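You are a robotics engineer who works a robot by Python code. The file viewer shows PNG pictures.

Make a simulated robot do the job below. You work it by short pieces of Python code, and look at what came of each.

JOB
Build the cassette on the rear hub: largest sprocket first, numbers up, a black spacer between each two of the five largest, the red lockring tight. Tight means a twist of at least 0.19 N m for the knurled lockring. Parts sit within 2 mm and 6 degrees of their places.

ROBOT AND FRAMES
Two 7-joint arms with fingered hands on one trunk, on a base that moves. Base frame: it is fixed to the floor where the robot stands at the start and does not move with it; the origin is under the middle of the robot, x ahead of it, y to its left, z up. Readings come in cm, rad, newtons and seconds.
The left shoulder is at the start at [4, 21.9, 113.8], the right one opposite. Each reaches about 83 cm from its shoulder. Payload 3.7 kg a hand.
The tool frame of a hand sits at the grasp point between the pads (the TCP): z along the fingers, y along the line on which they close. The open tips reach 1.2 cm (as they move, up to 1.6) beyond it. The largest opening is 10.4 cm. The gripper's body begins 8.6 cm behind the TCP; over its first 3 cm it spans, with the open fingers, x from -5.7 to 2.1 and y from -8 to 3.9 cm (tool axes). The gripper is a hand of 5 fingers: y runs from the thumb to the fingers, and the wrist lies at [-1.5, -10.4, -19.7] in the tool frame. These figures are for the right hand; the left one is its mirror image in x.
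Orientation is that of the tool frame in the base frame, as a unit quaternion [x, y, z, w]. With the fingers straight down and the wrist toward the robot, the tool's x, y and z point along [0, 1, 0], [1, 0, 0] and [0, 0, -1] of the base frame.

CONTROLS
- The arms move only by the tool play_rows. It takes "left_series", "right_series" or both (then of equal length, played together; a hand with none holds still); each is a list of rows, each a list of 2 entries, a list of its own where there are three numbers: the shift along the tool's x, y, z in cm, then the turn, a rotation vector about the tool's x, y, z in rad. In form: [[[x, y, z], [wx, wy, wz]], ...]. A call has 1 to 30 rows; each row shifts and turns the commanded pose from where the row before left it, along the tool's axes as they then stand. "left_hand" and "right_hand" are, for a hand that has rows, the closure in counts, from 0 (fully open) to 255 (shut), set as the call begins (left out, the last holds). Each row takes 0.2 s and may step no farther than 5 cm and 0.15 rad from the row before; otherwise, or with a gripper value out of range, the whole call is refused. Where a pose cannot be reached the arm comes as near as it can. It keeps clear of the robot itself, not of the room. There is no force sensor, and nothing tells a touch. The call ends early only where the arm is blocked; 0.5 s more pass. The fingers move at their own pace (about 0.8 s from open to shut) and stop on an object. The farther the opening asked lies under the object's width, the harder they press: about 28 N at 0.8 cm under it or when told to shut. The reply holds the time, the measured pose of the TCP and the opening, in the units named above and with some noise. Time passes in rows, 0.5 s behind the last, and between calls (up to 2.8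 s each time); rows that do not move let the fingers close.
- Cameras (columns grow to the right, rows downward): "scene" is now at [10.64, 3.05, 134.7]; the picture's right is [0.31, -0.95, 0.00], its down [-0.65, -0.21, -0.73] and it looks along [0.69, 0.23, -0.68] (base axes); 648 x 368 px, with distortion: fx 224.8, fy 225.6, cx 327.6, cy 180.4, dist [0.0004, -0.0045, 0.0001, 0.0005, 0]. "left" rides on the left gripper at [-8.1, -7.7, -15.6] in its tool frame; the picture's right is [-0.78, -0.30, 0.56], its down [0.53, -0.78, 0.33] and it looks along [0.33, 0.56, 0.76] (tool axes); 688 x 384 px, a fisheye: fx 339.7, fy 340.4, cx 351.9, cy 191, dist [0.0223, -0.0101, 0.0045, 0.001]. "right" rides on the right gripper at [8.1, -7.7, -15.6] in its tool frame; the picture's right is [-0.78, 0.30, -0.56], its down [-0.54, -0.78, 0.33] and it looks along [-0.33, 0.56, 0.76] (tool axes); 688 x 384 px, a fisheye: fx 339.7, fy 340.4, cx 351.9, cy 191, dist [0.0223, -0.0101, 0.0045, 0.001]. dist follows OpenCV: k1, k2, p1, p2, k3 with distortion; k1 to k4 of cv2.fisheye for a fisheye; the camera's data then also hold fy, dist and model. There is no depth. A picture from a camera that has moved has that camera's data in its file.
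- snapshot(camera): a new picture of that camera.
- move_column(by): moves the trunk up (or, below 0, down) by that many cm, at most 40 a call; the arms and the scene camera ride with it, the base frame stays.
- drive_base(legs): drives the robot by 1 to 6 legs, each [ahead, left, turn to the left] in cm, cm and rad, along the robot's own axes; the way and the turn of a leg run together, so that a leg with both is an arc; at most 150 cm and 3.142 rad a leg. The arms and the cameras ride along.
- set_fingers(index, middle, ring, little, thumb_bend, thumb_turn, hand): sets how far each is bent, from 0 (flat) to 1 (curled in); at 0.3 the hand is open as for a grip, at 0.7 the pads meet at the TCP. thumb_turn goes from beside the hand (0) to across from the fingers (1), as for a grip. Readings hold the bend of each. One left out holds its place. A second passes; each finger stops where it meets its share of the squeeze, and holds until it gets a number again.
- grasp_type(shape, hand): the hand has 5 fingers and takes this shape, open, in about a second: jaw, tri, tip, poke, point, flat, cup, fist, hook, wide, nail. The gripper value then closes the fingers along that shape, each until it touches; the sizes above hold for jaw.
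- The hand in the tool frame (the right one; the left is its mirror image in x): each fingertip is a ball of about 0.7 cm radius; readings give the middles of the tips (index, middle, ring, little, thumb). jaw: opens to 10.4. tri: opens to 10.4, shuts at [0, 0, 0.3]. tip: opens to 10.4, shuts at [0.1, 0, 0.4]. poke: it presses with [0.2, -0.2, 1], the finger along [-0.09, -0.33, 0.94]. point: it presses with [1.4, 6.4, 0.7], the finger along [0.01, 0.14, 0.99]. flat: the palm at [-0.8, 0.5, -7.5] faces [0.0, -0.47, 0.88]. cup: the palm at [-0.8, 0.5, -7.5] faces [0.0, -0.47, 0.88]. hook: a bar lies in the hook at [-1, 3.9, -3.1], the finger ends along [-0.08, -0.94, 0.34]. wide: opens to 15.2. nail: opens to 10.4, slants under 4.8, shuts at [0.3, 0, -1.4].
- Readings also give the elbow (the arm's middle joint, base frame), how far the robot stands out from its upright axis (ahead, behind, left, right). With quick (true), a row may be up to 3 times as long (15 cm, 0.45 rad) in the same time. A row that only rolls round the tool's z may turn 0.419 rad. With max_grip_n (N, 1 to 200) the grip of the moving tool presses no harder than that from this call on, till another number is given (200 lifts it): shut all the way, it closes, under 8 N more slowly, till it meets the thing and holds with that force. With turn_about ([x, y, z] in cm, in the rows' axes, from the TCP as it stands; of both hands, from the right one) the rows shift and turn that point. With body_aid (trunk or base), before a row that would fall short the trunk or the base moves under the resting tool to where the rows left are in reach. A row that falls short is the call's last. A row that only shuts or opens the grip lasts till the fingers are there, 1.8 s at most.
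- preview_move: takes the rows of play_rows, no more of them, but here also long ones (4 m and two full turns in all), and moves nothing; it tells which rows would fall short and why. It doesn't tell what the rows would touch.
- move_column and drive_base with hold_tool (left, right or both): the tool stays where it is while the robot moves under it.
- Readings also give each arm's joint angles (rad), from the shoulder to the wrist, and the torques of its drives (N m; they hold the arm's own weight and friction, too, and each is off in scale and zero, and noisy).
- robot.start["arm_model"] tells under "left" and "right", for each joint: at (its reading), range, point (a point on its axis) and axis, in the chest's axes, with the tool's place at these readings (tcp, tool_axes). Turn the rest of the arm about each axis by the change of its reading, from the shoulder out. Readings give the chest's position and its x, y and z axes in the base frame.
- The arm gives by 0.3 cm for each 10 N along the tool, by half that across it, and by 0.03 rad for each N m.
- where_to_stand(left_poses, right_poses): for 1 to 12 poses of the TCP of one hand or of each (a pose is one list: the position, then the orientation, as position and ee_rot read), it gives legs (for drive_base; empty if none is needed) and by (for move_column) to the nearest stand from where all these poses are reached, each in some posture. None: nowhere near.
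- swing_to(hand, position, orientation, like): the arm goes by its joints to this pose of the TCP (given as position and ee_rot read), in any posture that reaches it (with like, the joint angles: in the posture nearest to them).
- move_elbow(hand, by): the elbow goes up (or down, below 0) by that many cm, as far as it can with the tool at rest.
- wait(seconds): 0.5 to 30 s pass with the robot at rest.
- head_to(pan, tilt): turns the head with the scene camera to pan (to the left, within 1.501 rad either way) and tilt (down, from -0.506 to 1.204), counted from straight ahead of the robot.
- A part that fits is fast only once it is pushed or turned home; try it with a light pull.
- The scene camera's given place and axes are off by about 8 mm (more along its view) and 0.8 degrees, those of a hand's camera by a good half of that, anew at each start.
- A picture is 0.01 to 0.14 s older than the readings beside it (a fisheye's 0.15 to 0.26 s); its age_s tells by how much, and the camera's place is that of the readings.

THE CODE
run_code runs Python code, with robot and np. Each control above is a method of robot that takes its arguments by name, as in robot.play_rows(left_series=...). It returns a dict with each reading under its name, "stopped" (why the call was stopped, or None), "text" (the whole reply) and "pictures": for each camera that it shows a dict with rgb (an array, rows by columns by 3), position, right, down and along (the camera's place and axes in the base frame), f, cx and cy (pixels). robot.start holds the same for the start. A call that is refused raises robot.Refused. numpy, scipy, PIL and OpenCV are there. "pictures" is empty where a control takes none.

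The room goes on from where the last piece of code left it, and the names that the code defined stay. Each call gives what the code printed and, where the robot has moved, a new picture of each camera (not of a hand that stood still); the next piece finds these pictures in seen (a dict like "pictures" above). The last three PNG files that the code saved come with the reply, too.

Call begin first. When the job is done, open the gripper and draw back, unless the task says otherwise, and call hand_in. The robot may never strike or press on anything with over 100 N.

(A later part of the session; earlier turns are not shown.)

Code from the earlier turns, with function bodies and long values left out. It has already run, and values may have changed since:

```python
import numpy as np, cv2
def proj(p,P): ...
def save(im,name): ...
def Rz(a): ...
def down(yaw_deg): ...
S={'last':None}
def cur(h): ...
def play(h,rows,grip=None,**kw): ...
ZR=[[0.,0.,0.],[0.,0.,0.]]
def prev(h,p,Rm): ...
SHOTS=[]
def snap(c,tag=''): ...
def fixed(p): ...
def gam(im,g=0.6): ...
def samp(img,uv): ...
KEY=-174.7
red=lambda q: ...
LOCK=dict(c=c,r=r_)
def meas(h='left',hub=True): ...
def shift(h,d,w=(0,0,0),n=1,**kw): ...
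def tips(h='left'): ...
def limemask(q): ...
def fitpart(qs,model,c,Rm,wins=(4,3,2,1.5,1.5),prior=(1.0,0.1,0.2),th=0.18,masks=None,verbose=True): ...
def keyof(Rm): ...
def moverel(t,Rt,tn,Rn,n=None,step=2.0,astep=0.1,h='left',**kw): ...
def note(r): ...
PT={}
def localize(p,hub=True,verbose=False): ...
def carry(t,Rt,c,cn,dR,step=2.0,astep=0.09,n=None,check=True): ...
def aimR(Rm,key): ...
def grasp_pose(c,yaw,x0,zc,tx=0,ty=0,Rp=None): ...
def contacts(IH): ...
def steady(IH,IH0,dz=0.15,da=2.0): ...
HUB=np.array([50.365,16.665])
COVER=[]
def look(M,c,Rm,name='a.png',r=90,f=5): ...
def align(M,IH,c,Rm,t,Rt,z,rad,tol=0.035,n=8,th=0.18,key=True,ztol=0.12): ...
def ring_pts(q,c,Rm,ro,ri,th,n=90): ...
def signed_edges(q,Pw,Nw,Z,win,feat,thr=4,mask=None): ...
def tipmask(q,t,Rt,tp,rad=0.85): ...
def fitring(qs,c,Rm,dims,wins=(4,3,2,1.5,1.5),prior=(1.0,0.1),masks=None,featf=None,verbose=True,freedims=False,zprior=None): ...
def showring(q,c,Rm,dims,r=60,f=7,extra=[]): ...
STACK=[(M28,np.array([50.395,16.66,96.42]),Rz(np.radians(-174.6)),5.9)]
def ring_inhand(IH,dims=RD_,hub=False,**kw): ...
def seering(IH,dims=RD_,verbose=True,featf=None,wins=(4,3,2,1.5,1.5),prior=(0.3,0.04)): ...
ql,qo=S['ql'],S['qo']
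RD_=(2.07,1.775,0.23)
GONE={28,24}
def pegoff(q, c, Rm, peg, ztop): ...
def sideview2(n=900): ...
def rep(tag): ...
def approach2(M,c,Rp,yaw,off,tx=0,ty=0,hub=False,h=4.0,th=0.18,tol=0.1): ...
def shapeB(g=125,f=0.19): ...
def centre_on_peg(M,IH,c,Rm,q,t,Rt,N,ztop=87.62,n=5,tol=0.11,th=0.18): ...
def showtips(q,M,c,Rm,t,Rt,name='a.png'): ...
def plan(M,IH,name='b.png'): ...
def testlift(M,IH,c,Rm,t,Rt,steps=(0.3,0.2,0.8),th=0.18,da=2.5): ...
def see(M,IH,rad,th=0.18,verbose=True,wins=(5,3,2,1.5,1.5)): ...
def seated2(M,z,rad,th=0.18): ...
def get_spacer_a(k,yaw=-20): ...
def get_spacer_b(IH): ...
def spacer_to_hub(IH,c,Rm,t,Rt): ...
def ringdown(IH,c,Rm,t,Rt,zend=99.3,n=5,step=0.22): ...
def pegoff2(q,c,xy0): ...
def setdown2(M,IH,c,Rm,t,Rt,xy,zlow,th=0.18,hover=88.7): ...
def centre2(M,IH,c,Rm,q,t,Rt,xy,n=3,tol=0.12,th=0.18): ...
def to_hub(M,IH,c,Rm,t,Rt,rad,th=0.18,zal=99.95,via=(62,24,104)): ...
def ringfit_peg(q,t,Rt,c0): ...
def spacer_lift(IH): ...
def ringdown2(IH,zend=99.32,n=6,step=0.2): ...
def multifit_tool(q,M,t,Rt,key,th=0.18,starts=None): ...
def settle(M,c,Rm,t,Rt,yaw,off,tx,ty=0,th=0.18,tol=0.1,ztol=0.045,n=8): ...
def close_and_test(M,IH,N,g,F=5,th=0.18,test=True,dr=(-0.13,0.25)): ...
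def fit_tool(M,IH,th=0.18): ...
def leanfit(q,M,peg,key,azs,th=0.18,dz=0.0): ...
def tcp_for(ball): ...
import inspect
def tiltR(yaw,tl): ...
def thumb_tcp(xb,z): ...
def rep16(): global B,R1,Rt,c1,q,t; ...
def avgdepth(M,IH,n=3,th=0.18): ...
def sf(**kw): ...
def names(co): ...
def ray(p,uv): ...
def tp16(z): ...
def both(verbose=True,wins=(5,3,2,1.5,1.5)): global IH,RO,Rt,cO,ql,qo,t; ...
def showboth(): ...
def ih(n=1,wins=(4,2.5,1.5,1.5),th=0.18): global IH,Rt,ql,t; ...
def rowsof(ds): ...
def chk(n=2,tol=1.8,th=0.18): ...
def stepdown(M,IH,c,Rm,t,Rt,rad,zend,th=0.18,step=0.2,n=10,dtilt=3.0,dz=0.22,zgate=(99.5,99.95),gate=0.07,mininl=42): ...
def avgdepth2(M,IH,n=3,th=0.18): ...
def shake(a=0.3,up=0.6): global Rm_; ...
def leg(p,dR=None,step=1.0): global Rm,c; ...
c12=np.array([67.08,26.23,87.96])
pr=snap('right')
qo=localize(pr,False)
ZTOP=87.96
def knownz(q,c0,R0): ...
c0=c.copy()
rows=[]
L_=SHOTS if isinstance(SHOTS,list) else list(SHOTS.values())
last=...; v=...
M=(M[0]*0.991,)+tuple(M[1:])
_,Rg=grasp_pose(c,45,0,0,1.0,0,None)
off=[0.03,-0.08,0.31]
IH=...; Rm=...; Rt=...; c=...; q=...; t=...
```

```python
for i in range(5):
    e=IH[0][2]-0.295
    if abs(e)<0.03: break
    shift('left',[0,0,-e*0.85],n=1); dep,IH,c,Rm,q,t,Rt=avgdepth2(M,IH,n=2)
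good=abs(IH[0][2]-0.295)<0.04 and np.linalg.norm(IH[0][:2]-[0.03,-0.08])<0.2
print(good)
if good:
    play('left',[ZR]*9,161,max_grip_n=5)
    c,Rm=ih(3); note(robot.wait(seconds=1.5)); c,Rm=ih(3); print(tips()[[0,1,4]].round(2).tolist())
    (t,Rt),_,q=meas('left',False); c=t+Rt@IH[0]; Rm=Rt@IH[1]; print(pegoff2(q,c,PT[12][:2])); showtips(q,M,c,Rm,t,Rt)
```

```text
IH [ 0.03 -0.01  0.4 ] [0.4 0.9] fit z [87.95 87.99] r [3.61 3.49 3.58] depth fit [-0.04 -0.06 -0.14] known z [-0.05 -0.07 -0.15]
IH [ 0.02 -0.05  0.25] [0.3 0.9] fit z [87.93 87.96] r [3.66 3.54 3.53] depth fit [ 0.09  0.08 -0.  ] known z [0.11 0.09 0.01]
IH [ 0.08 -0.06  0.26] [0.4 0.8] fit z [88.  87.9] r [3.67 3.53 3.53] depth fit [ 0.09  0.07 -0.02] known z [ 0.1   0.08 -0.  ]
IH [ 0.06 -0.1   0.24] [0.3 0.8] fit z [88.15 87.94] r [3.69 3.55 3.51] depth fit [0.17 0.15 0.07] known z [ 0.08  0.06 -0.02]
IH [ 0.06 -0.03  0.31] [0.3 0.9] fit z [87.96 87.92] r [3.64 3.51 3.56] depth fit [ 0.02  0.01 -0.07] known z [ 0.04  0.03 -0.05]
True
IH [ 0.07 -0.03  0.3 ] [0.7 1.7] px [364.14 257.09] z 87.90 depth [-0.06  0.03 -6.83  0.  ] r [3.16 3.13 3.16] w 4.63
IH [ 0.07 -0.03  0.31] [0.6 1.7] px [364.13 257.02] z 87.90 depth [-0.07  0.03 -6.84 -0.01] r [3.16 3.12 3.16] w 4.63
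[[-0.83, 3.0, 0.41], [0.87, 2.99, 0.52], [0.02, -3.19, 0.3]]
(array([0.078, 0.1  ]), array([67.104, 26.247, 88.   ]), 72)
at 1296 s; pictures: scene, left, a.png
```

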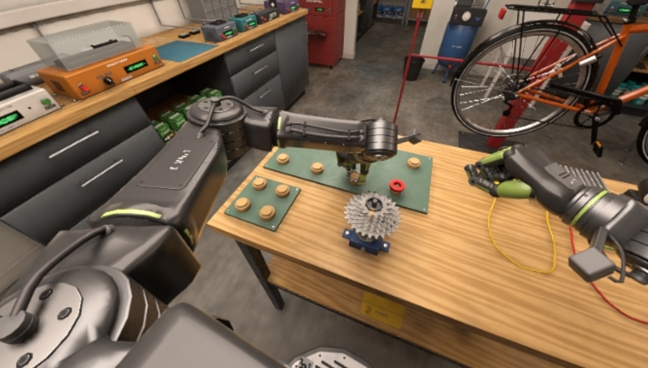

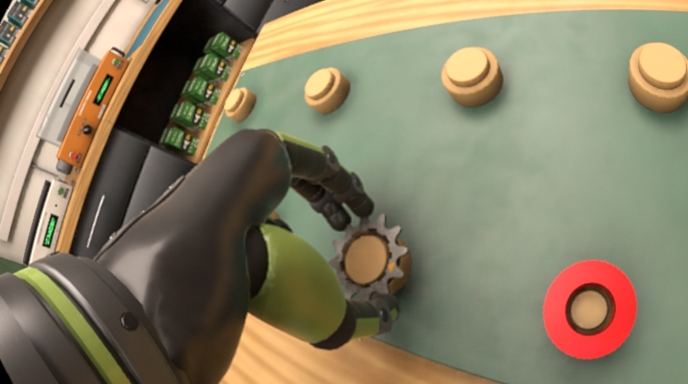

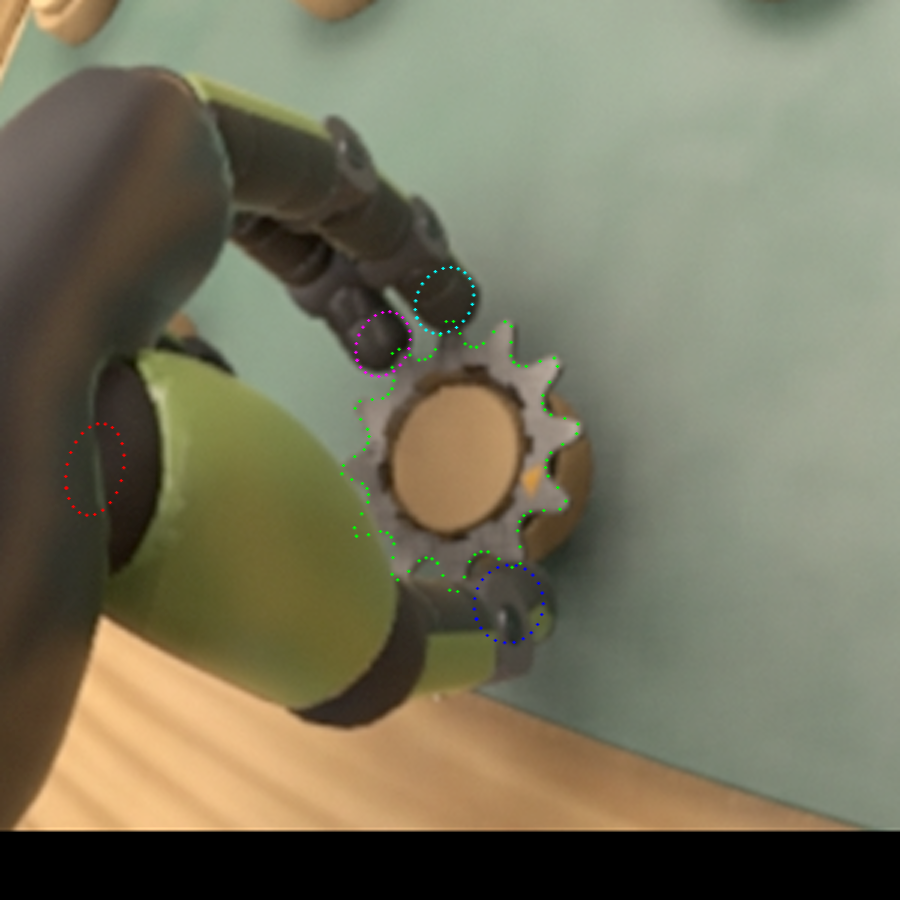

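```python
IHref=IH; c,Rm=ih(2); px0=proj(ql,c[None])[0]; w0=S['last']['left_width']
shift('left',[-0.05,-0.07,0.25],n=2); note(robot.wait(seconds=0.8)); c,Rm=chk()
for dz in (0.25,0.45):
    shift('left',[0,0,dz],n=2); note(robot.wait(seconds=0.8)); c,Rm=chk()
for k in range(2):
    shake(); c,Rm=chk()
note(robot.wait(seconds=5)); c,Rm=chk(3)
```

```text
IH [ 0.07 -0.03  0.31] [0.6 1.7] px [364.13 257.03] z 87.90 depth [-0.07  0.03 -6.83 -0.01] r [3.16 3.12 3.16] w 4.63
IH [ 0.07 -0.03  0.31] [0.3 1.7] px [364.22 257.06] z 88.03 depth [-0.08  0.02 -6.83 -0.01] r [3.16 3.13 3.16] w 4.63
IH [-0.03 -0.12  0.17] [-0.2  0.9] px [364.83 257.16] z 88.54 depth [ 0.1   0.21 -6.68  0.08] r [3.22 3.24 3.07] w 4.63
IH [-0.02 -0.11  0.19] [0.  0.7] px [364.78 257.2 ] z 89.02 depth [ 0.09  0.2  -6.71  0.05] r [3.21 3.23 3.08] w 4.63
IH [-0.02 -0.11  0.19] [0.2 0.8] px [364.74 257.21] z 88.95 depth [ 0.09  0.2  -6.71  0.06] r [3.22 3.23 3.08] w 4.63
IH [ 0.07 -0.03  0.31] [0.5 1.8] px [364.21 257.04] z 88.87 depth [-0.08  0.01 -6.83 -0.  ] r [3.16 3.13 3.16] w 4.63
IH [-0.04 -0.13  0.17] [-0.1  0.7] px [364.92 257.29] z 89.00 depth [ 0.11  0.22 -6.68  0.08] r [3.23 3.25 3.06] w 4.63
at 1315 s; pictures: scene, left
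```

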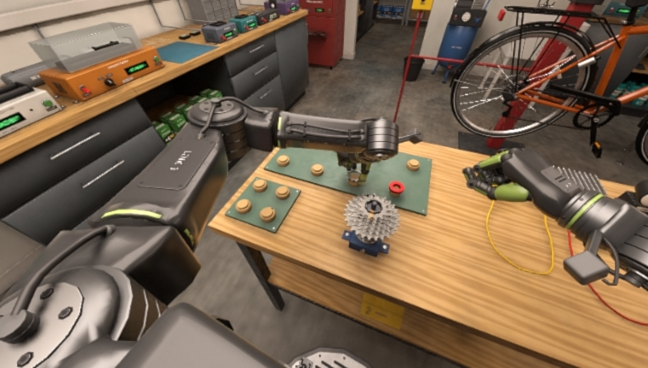

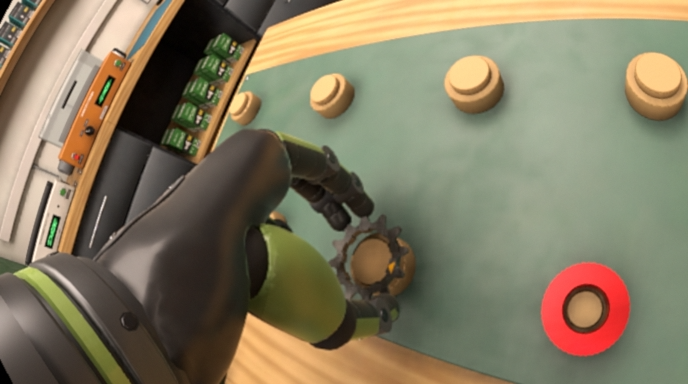

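```python
GONE.add(12)
px0=np.array([364.5,257.15])
leg([67.3,27.5,92],step=0.6)
leg([67,29,93],lambda Rm_:aimR(Rm_,-130))
leg([66,29,95],lambda Rm_:aimR(Rm_,KEY))
leg([60,25,102.8],lambda Rm_:aimR(Rm_,KEY))
c=t+Rt@IHref[0]; Rm=Rt@IHref[1]
carry(t,Rt,c,np.r_[HUB,102.5],aimR(Rm,KEY),step=1.0,astep=0.04)
IH,c,Rm,t,Rt=see(M,IHref,2.8); look(M,c,Rm); contacts(IH)
```

```text
IH [ 0.02 -0.08  0.27] [-0.4  0.4] px [364.85 257.25] z 92.15 depth [ 0.02  0.15 -6.77 -0.04] r [3.19 3.19 3.11] w 4.63
IH [-0.05 -0.17  0.07] [2.4 2.2] px [364.43 257.58] z 93.00 depth [ 0.15  0.19 -6.68  0.25] r [3.27 3.31 3.01] w 4.63
IH [0.2  0.09 0.57] [-0.6  1.4] px [364.26 257.07] z 94.84 depth [-0.34 -0.21 -7.05 -0.29] r [3.08 2.98 3.29] w 4.63
IH [0.19 0.07 0.54] [0.7 1.5] px [364.07 257.13] z 102.80 depth [-0.28 -0.19 -7.06 -0.24] r [3.1  2.99 3.27] w 4.58
off [ 0.014 -0.033] z 102.25 tilt [1.  0.4] dkey -0.3 | in hand [0.09 0.01 0.4 ] [1.4 1.8] inl [54, 47]
  r [3.13 3.08 2.38 3.2 ] depth [-0.16 -0.09 -6.95 -0.09] bend [0.52, 0.52, 1.0, 1.0, 0.52, 1.0]
at 1329 s; pictures: scene, left, a.png
```

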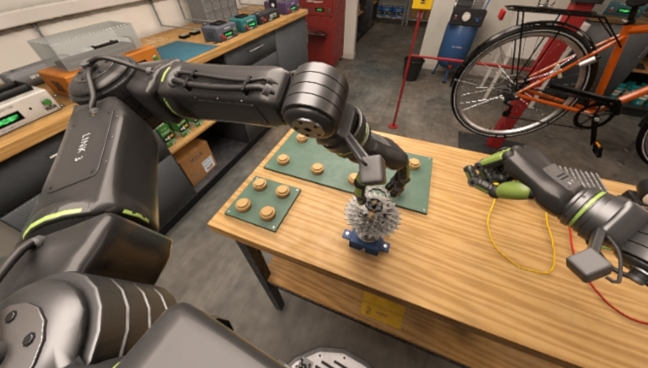

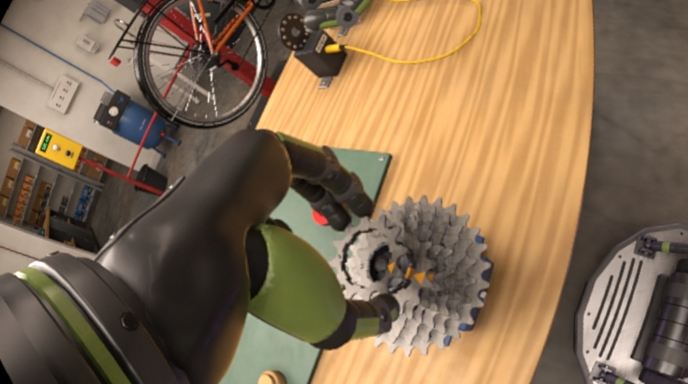

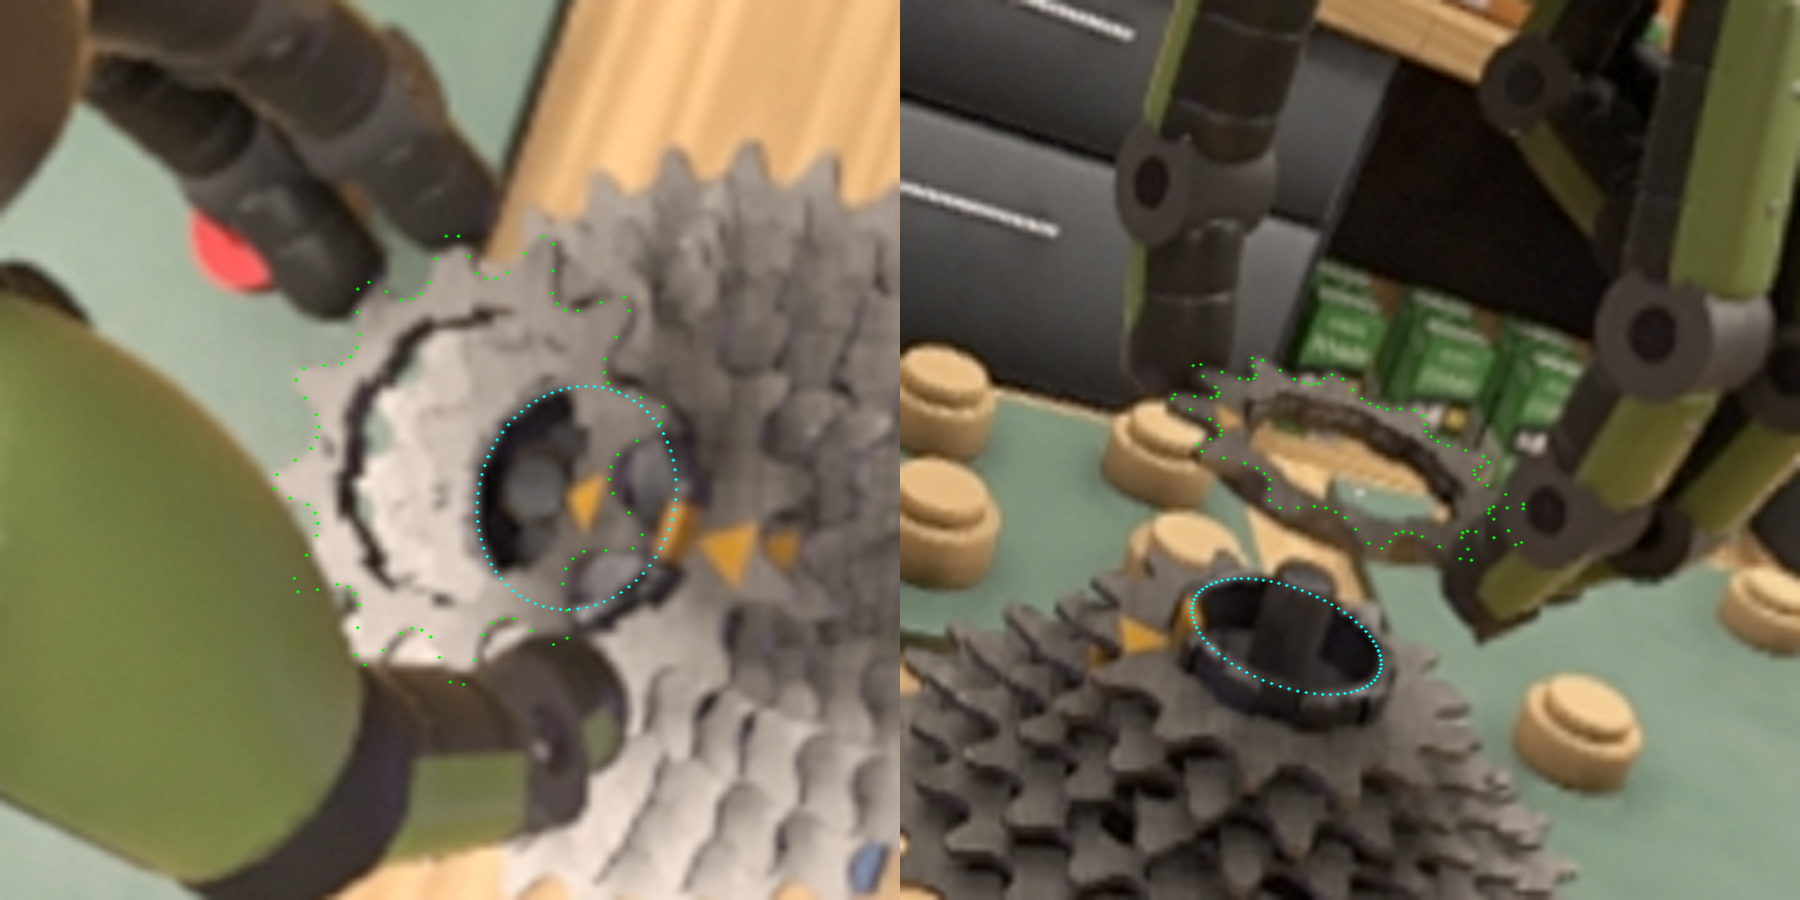

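```python
IH0=IH
carry(t,Rt,c,np.r_[HUB,101.3],aimR(Rm,KEY),step=0.5); IH,c,Rm,t,Rt=see(M,IH0,2.8)
assert steady(IH,IH0,dz=0.3,da=3)
carry(t,Rt,c,np.r_[HUB,100.6],aimR(Rm,KEY),step=0.5); IH,c,Rm,t,Rt=see(M,IH0,2.8)
assert steady(IH,IH0,dz=0.3,da=3)
IH,c,Rm,t,Rt=align(M,IH,c,Rm,t,Rt,100.28,2.8,tol=0.045,n=8)
look(M,c,Rm); contacts(IH)
```

```text
off [0.022 0.056] z 101.41 tilt [0.3 0.1] dkey 0.1 | in hand [ 0.09 -0.    0.37] [1.5 2.3] inl [57, 53]
  drift 0.032 0.61 OK
off [ 0.025 -0.044] z 100.58 tilt [-0.4  0.2] dkey -0.4 | in hand [0.09 0.   0.33] [1.4 1.9] inl [62, 72]
  drift 0.073 0.22 OK
off [-0.002 -0.033] z 100.27 tilt [-0.  -0.1] dkey -0.1 | in hand [0.09 0.02 0.38] [1.7 1.8] inl [60, 67]
aligned
  r [3.12 3.07 2.35 3.21] depth [-0.13 -0.07 -6.95 -0.07] bend [0.52, 0.52, 1.0, 1.0, 0.52, 1.0]
at 1332 s; pictures: scene, left, a.png
```

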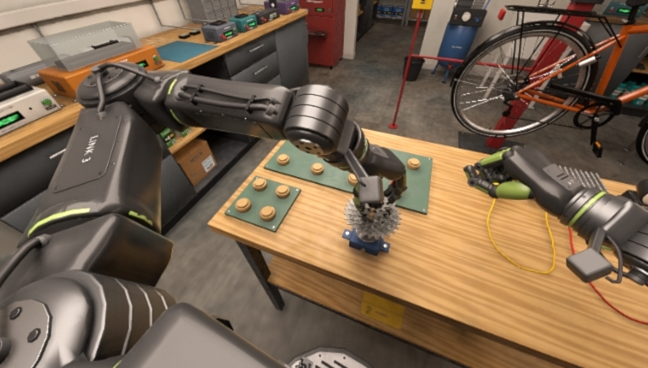

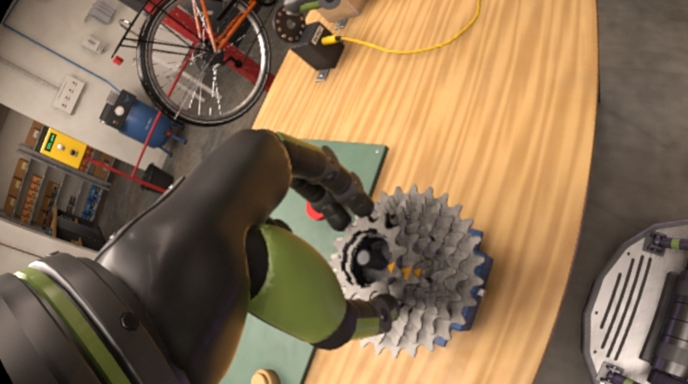

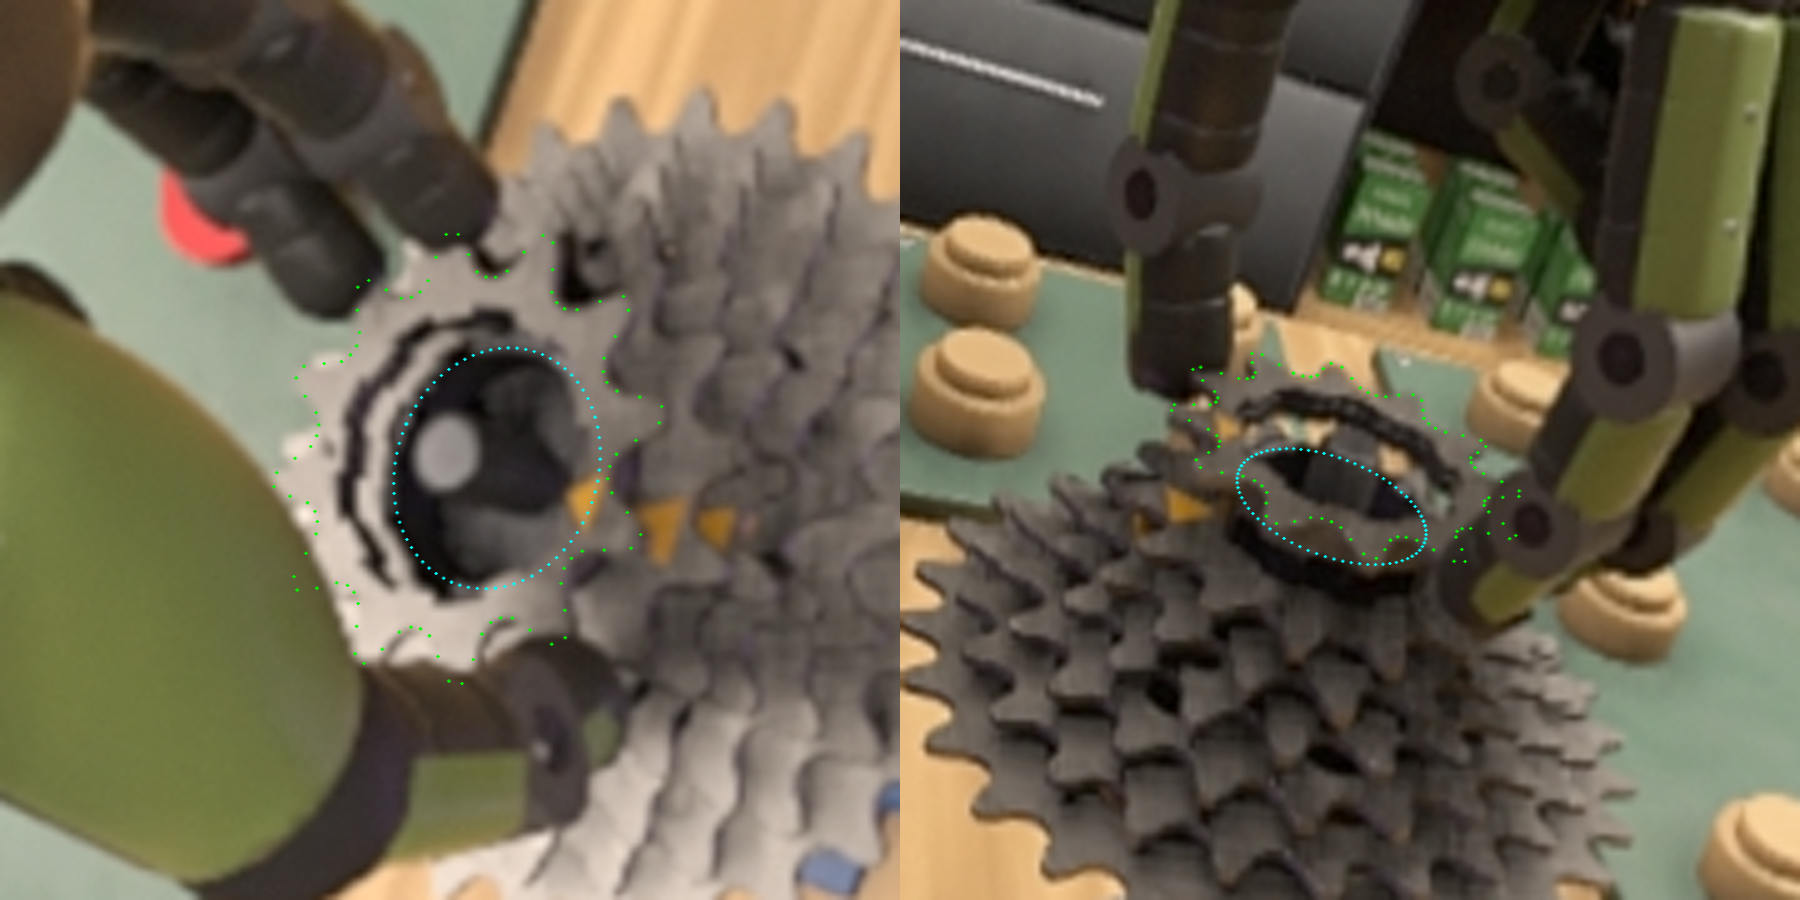

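```python
ok,IH,c,Rm,t,Rt=stepdown(M,IH,c,Rm,t,Rt,2.8,99.76,n=16,step=0.14,dtilt=2.8,dz=0.17,gate=0.06,zgate=(99.85,100.2))
print(ok); look(M,c,Rm); contacts(IH)
```

```text
off [-0.01  -0.028] z 100.25 tilt [ 0.1 -0. ] dkey -0.1 | in hand [0.09 0.01 0.37] [1.9 1.9] inl [57, 73]
off [ 0.006 -0.055] z 100.04 tilt [-0.3 -0.4] dkey -0.2 | in hand [0.11 0.03 0.4 ] [1.2 2. ] inl [62, 60]
off [-0.07   0.025] z 99.78 tilt [-1.7 -4.4] dkey 0.4 | in hand [ 0.04 -0.01  0.57] [-2.7  3.6] inl [40, 17]
contact 4.7 [-0.05 -0.03  0.19]
False
  r [2.74 2.75 2.95 2.42] depth [-0.47 -0.48 -6.92 -0.28] bend [0.55, 0.56, 1.0, 1.0, 0.55, 1.0]
at 1334 s; pictures: scene, left, a.png
```

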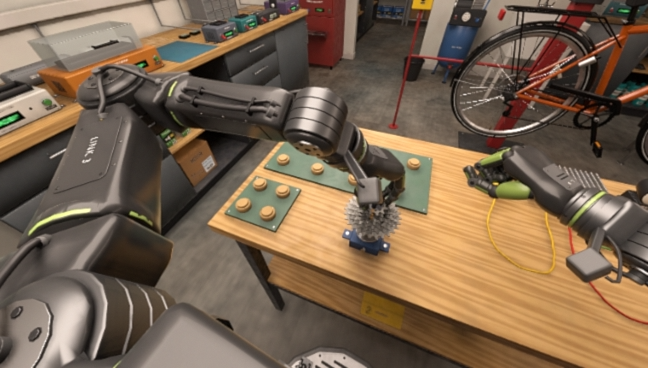

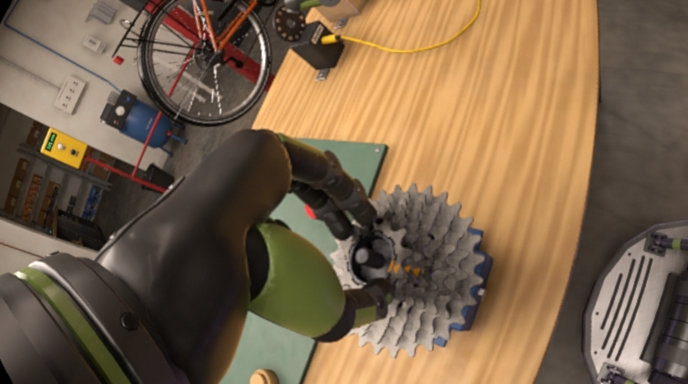

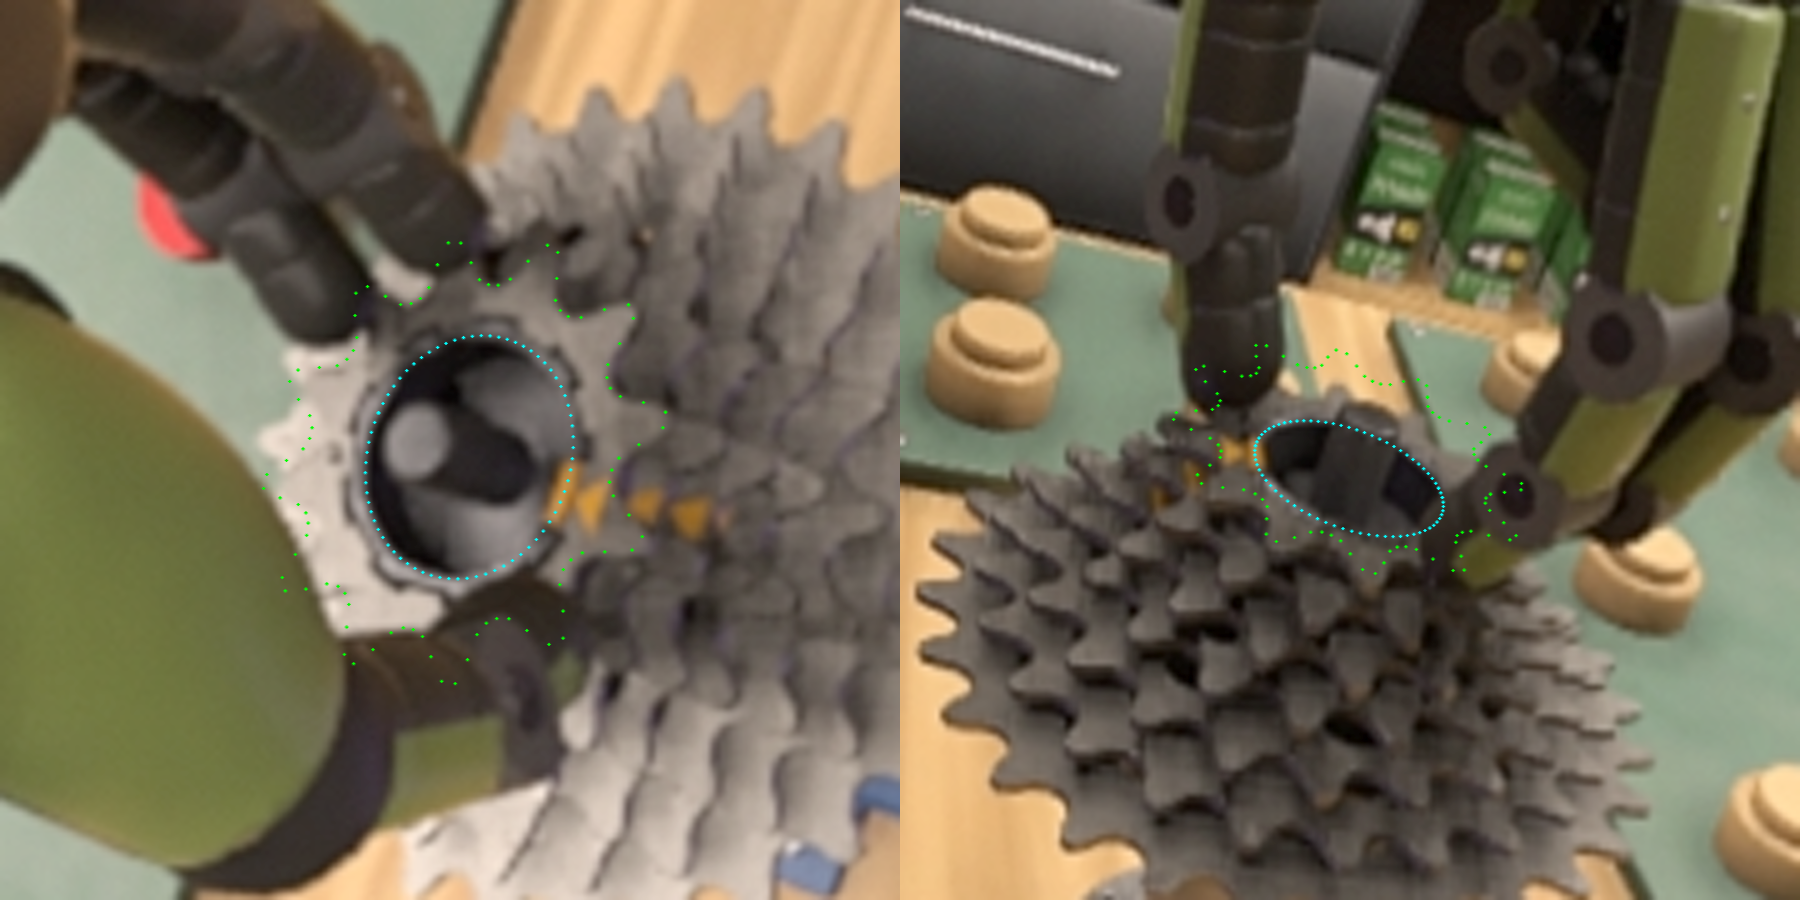

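```python
shift('left',[0,0,1.0],n=2)
play('left',[ZR]*4,75,max_grip_n=30)
shift('left',[0,0,3.5],n=3)
for i in range(2): c,Rm=seated2(M,99.49,2.8)
look(M,c,Rm,r=60,f=7)
```

```text
fit c [50.359 16.668 99.495] tilt [0.02 0.26] key -175.14 inl [(63, 88), (75, 91)] sd [0.005 0.006 0.007] [0.2  0.22 0.14]
fit c [50.357 16.667 99.494] tilt [-0.06  0.25] key -175.15 inl [(64, 88), (74, 91)] sd [0.005 0.006 0.007] [0.2  0.22 0.14]
at 1341 s; pictures: scene, left, a.png
```

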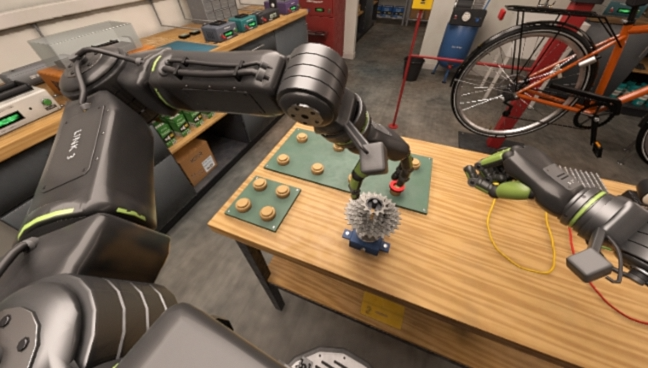

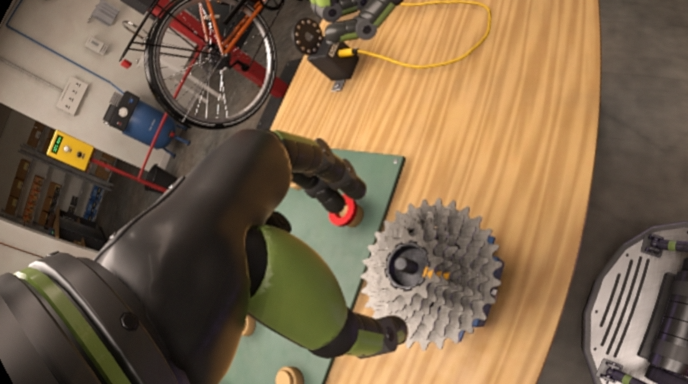

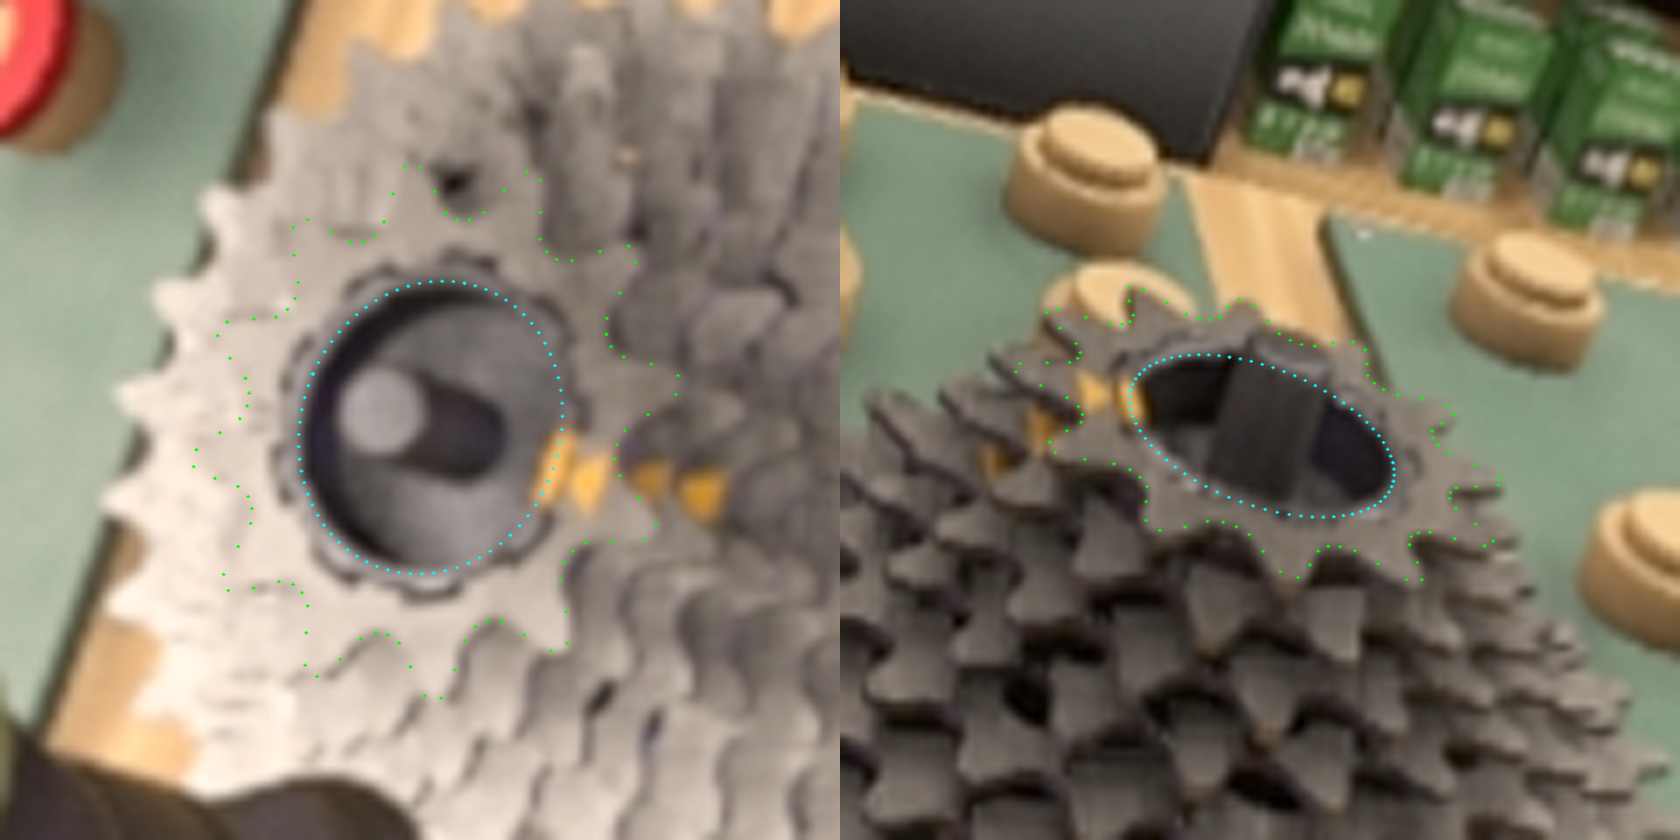

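```python
STACK.append((M,np.r_[HUB+[-0.005,0.0],99.495],Rz(np.radians(-175.1)),2.8)); COVER.append((np.r_[HUB,99.495],2.8)); M12=M
print(LOCK)
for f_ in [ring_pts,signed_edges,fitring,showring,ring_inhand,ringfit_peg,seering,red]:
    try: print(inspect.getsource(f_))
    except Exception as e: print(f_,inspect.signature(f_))
```

```text
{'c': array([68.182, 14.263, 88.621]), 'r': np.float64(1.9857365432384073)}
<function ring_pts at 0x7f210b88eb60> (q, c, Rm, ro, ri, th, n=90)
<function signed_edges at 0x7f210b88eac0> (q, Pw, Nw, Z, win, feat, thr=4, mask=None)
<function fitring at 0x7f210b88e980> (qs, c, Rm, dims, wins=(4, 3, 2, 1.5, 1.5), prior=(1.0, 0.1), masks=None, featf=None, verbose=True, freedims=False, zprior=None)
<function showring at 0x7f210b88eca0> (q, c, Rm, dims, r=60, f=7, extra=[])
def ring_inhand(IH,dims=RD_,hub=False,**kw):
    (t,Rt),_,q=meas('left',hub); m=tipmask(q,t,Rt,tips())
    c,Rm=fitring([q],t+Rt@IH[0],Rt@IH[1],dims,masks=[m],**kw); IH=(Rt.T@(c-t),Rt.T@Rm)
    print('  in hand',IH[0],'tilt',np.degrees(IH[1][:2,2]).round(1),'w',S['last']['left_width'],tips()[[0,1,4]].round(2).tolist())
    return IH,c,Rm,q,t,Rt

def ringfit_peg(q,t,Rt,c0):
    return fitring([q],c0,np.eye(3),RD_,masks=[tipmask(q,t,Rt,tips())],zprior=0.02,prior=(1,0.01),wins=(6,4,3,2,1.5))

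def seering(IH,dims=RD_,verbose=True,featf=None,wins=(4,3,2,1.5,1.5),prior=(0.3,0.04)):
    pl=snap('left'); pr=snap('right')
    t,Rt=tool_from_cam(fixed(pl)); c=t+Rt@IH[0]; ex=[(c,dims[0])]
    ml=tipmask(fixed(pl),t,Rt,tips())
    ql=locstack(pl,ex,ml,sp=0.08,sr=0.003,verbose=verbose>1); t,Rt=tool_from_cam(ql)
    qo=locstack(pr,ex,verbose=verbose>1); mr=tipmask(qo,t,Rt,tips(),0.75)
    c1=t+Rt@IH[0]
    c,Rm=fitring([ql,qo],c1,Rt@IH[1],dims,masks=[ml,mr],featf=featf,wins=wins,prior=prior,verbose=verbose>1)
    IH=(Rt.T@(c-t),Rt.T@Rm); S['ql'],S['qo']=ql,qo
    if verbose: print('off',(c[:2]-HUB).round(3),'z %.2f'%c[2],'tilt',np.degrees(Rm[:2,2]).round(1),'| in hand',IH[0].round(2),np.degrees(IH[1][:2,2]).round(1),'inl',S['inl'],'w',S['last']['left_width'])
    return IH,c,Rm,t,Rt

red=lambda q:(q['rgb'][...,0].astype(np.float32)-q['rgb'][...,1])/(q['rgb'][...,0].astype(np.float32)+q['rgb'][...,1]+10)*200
at 1341 s; pictures: none, as the robot has not moved
```

```python
LC_=LOCK['c']
def rectside(q,C,half=3.0,n=600):
    v=q['position']-C; u=np.array([-v[1],v[0],0]); u/=np.linalg.norm(u); w=np.cross(v,u); w/=np.linalg.norm(w)
    if w[2]<0: w=-w
    s=(np.arange(n)+.5)/n*2*half-half; U,W=np.meshgrid(s,-s); P=C+U[...,None]*u+W[...,None]*w
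    return samp(q['rgb'],proj(q,P.reshape(-1,3)).reshape(n,n,2)).astype(np.float32),np.degrees(np.arcsin(v[2]/np.linalg.norm(v))),np.linalg.norm(v)
cands=[]
for p in SHOTS:
    if p.get('cam') not in('left','right') or 'rgb' not in p: continue
    pf_=fixed(p); v=pf_['position']-LC_; d=np.linalg.norm(v); el=np.degrees(np.arcsin(v[2]/d))
    if d>45: continue
    uv=proj(pf_,LC_[None])[0]
    if not(35<uv[0]<650 and 35<uv[1]<350) or (pf_['along']@-v)<0: continue
    rr_=red(p)[int(uv[1])-25:int(uv[1])+25,int(uv[0])-25:int(uv[0])+25]; area=(rr_>75).sum(); exp_=np.pi*(2/d*340)**2*np.sin(np.radians(el))*0.7
    if area>0.8*min(exp_,1200): cands.append((d/np.cos(np.radians(el)),round(d,1),round(el),p['cam'],p['id']))
cands.sort(); print(cands[:25])
seen_=[];ims=[]
for k in cands:
    if any(abs(k[1]-a[1])<1.5 and abs(k[2]-a[2])<3 for a in seen_): continue
    seen_.append(k); p=[s for s in SHOTS if s['id']==k[4]][0]
    im,el,d=rectside(fixed(p),LC_-[0,0,0.6],n=450); im=gam(im.clip(0,255).astype(np.uint8),0.7).copy(); cv2.putText(im,'%d el%.0f d%.0f'%(k[4],el,d),(5,20),0,0.6,(255,255,255),1); ims.append(im)
    if len(ims)==6: break
save(np.vstack([np.hstack(ims[:3]),np.hstack(ims[3:6])]),'a.png')
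```

```text
[(np.float64(32.04281978306301), np.float64(18.4), 55, 'left', 849), (np.float64(32.60143554344622), np.float64(18.2), 56, 'left', 848), (np.float64(32.84019250143271), np.float64(18.3), 56, 'left', 846), (np.float64(32.84019250143271), np.float64(18.3), 56, 'left', 847), (np.float64(32.86708570697556), np.float64(18.1), 57, 'left', 850), (np.float64(34.890335358352786), np.float64(18.8), 57, 'left', 844), (np.float64(34.890335358352786), np.float64(18.8), 57, 'left', 845), (np.float64(34.921778566550564), np.float64(29.9), 31, 'left', 101), (np.float64(34.99093885812789), np.float64(29.8), 32, 'left', 100), (np.float64(35.24940161840198), np.float64(30.0), 32, 'left', 99), (np.float64(35.37203454607436), np.float64(30.0), 32, 'left', 98), (np.float64(40.30326047376848), np.float64(28.0), 46, 'left', 1057), (np.float64(40.30326047376848), np.float64(28.0), 46, 'left', 1058), (np.float64(40.43585771073978), np.float64(20.0), 60, 'left', 842), (np.float64(40.43585771073978), np.float64(20.0), 60, 'left', 843), (np.float64(40.58988963147661), np.float64(28.2), 46, 'left', 445), (np.float64(40.73080347706533), np.float64(29.1), 44, 'left', 569), (np.float64(42.27933685981026), np.float64(34.9), 34, 'left', 722), (np.float64(42.295430278150185), np.float64(17.4), 66, 'left', 861), (np.float64(42.37742853130863), np.float64(17.4), 66, 'left', 862), (np.float64(42.389286454250076), np.float64(17.4), 66, 'left', 863), (np.float64(42.51917326710901), np.float64(20.6), 61, 'left', 851), (np.float64(42.72553666257274), np.float64(17.5), 66, 'left', 860), (np.float64(42.98343140581051), np.float64(36.8), 31, 'left', 671), (np.float64(43.28135635307006), np.float64(37.1), 31, 'left', 672)]
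at 1341 s; pictures: a.png
```

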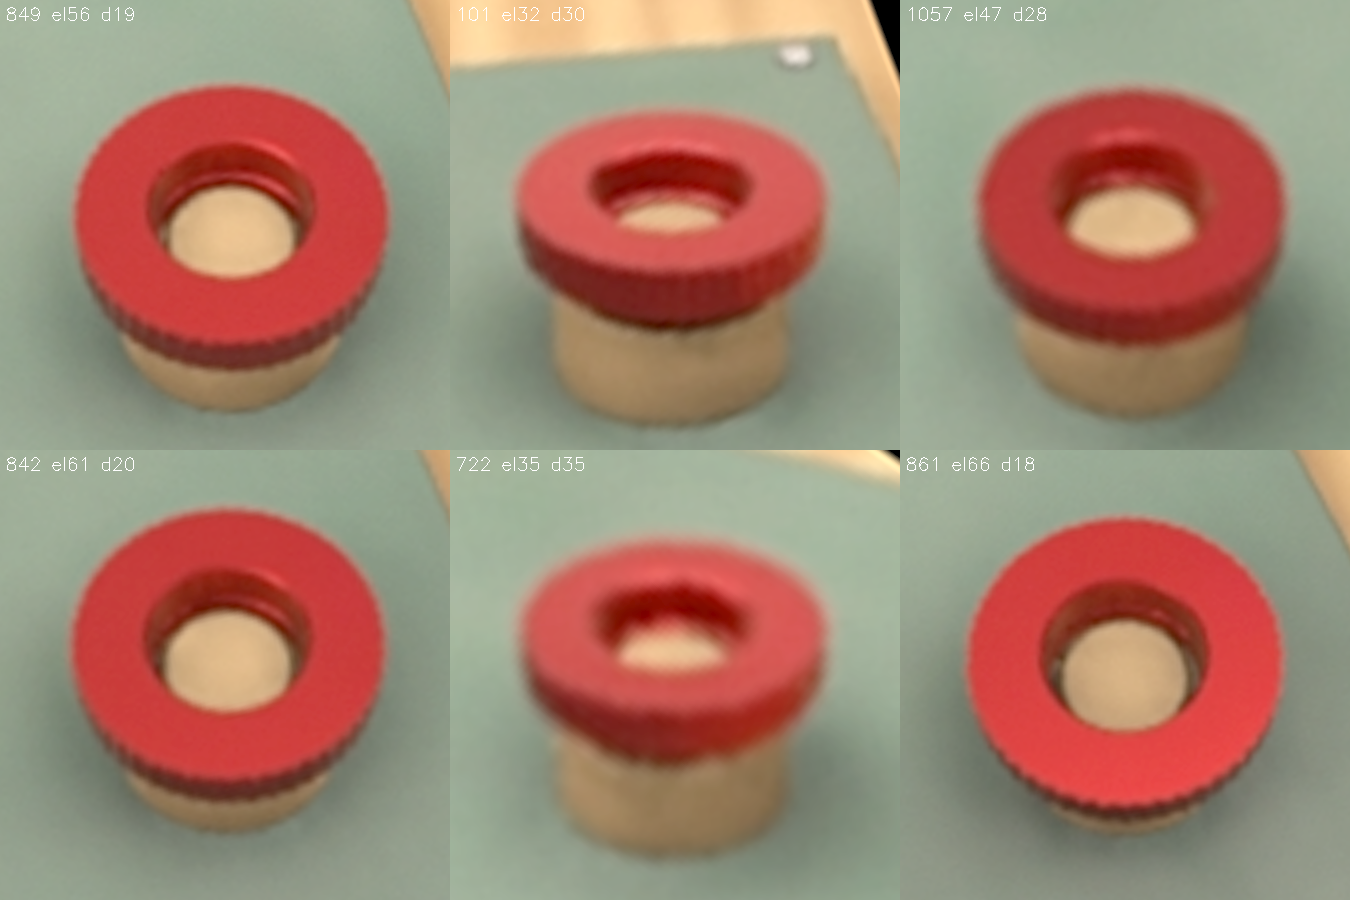

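```python
LD=(2.0,1.05,0.7)
print(RD_)
(t,Rt)=cur('left')
play('left',[ZR]*2,115,max_grip_n=30)
print(prev('left',LC_+[0,0,15],down(-30))[:30],prev('left',LC_+[0,0,0.3],down(-30))[:30])
moverel(t,Rt,[66,17,105],down(-30),step=2,astep=0.1)
(t,Rt),_,q=meas('left',False)
moverel(t,Rt,LC_+[0,0,4],down(-30),step=1.5)
(t,Rt),_,q=meas('left',False)
qo=localize(snap('right'),False)
try:
    r_=fitring([q,qo],LC_,np.eye(3),LD,masks=[tipmask(q,t,Rt,tips()),limemask(qo)],featf=red,wins=(5,3,2,1.5)); print(r_)
    c,Rm=r_[:2]
except Exception as e:
    print('ERR',e); c,Rm=LC_,np.eye(3)
save(np.hstack([showring(q,c,Rm,LD,r=60,f=7),showring(qo,c,Rm,LD,r=30,f=14)]),'a.png')
```

```text
(2.07, 1.775, 0.23)
every row is in reach
left fin every row is in reach
left fin
ring c [68.174 14.331 89.233] tilt [-0.5 -0.8] inl [(38, 49), (67, 111)] sd [0.014 0.01  0.015] [0.42 0.37] 
(array([68.174, 14.331, 89.233]), array([[ 1.   , -0.   , -0.008],
       [-0.   ,  1.   , -0.013],
       [ 0.008,  0.013,  1.   ]]))
at 1347 s; pictures: scene, left, a.png
```

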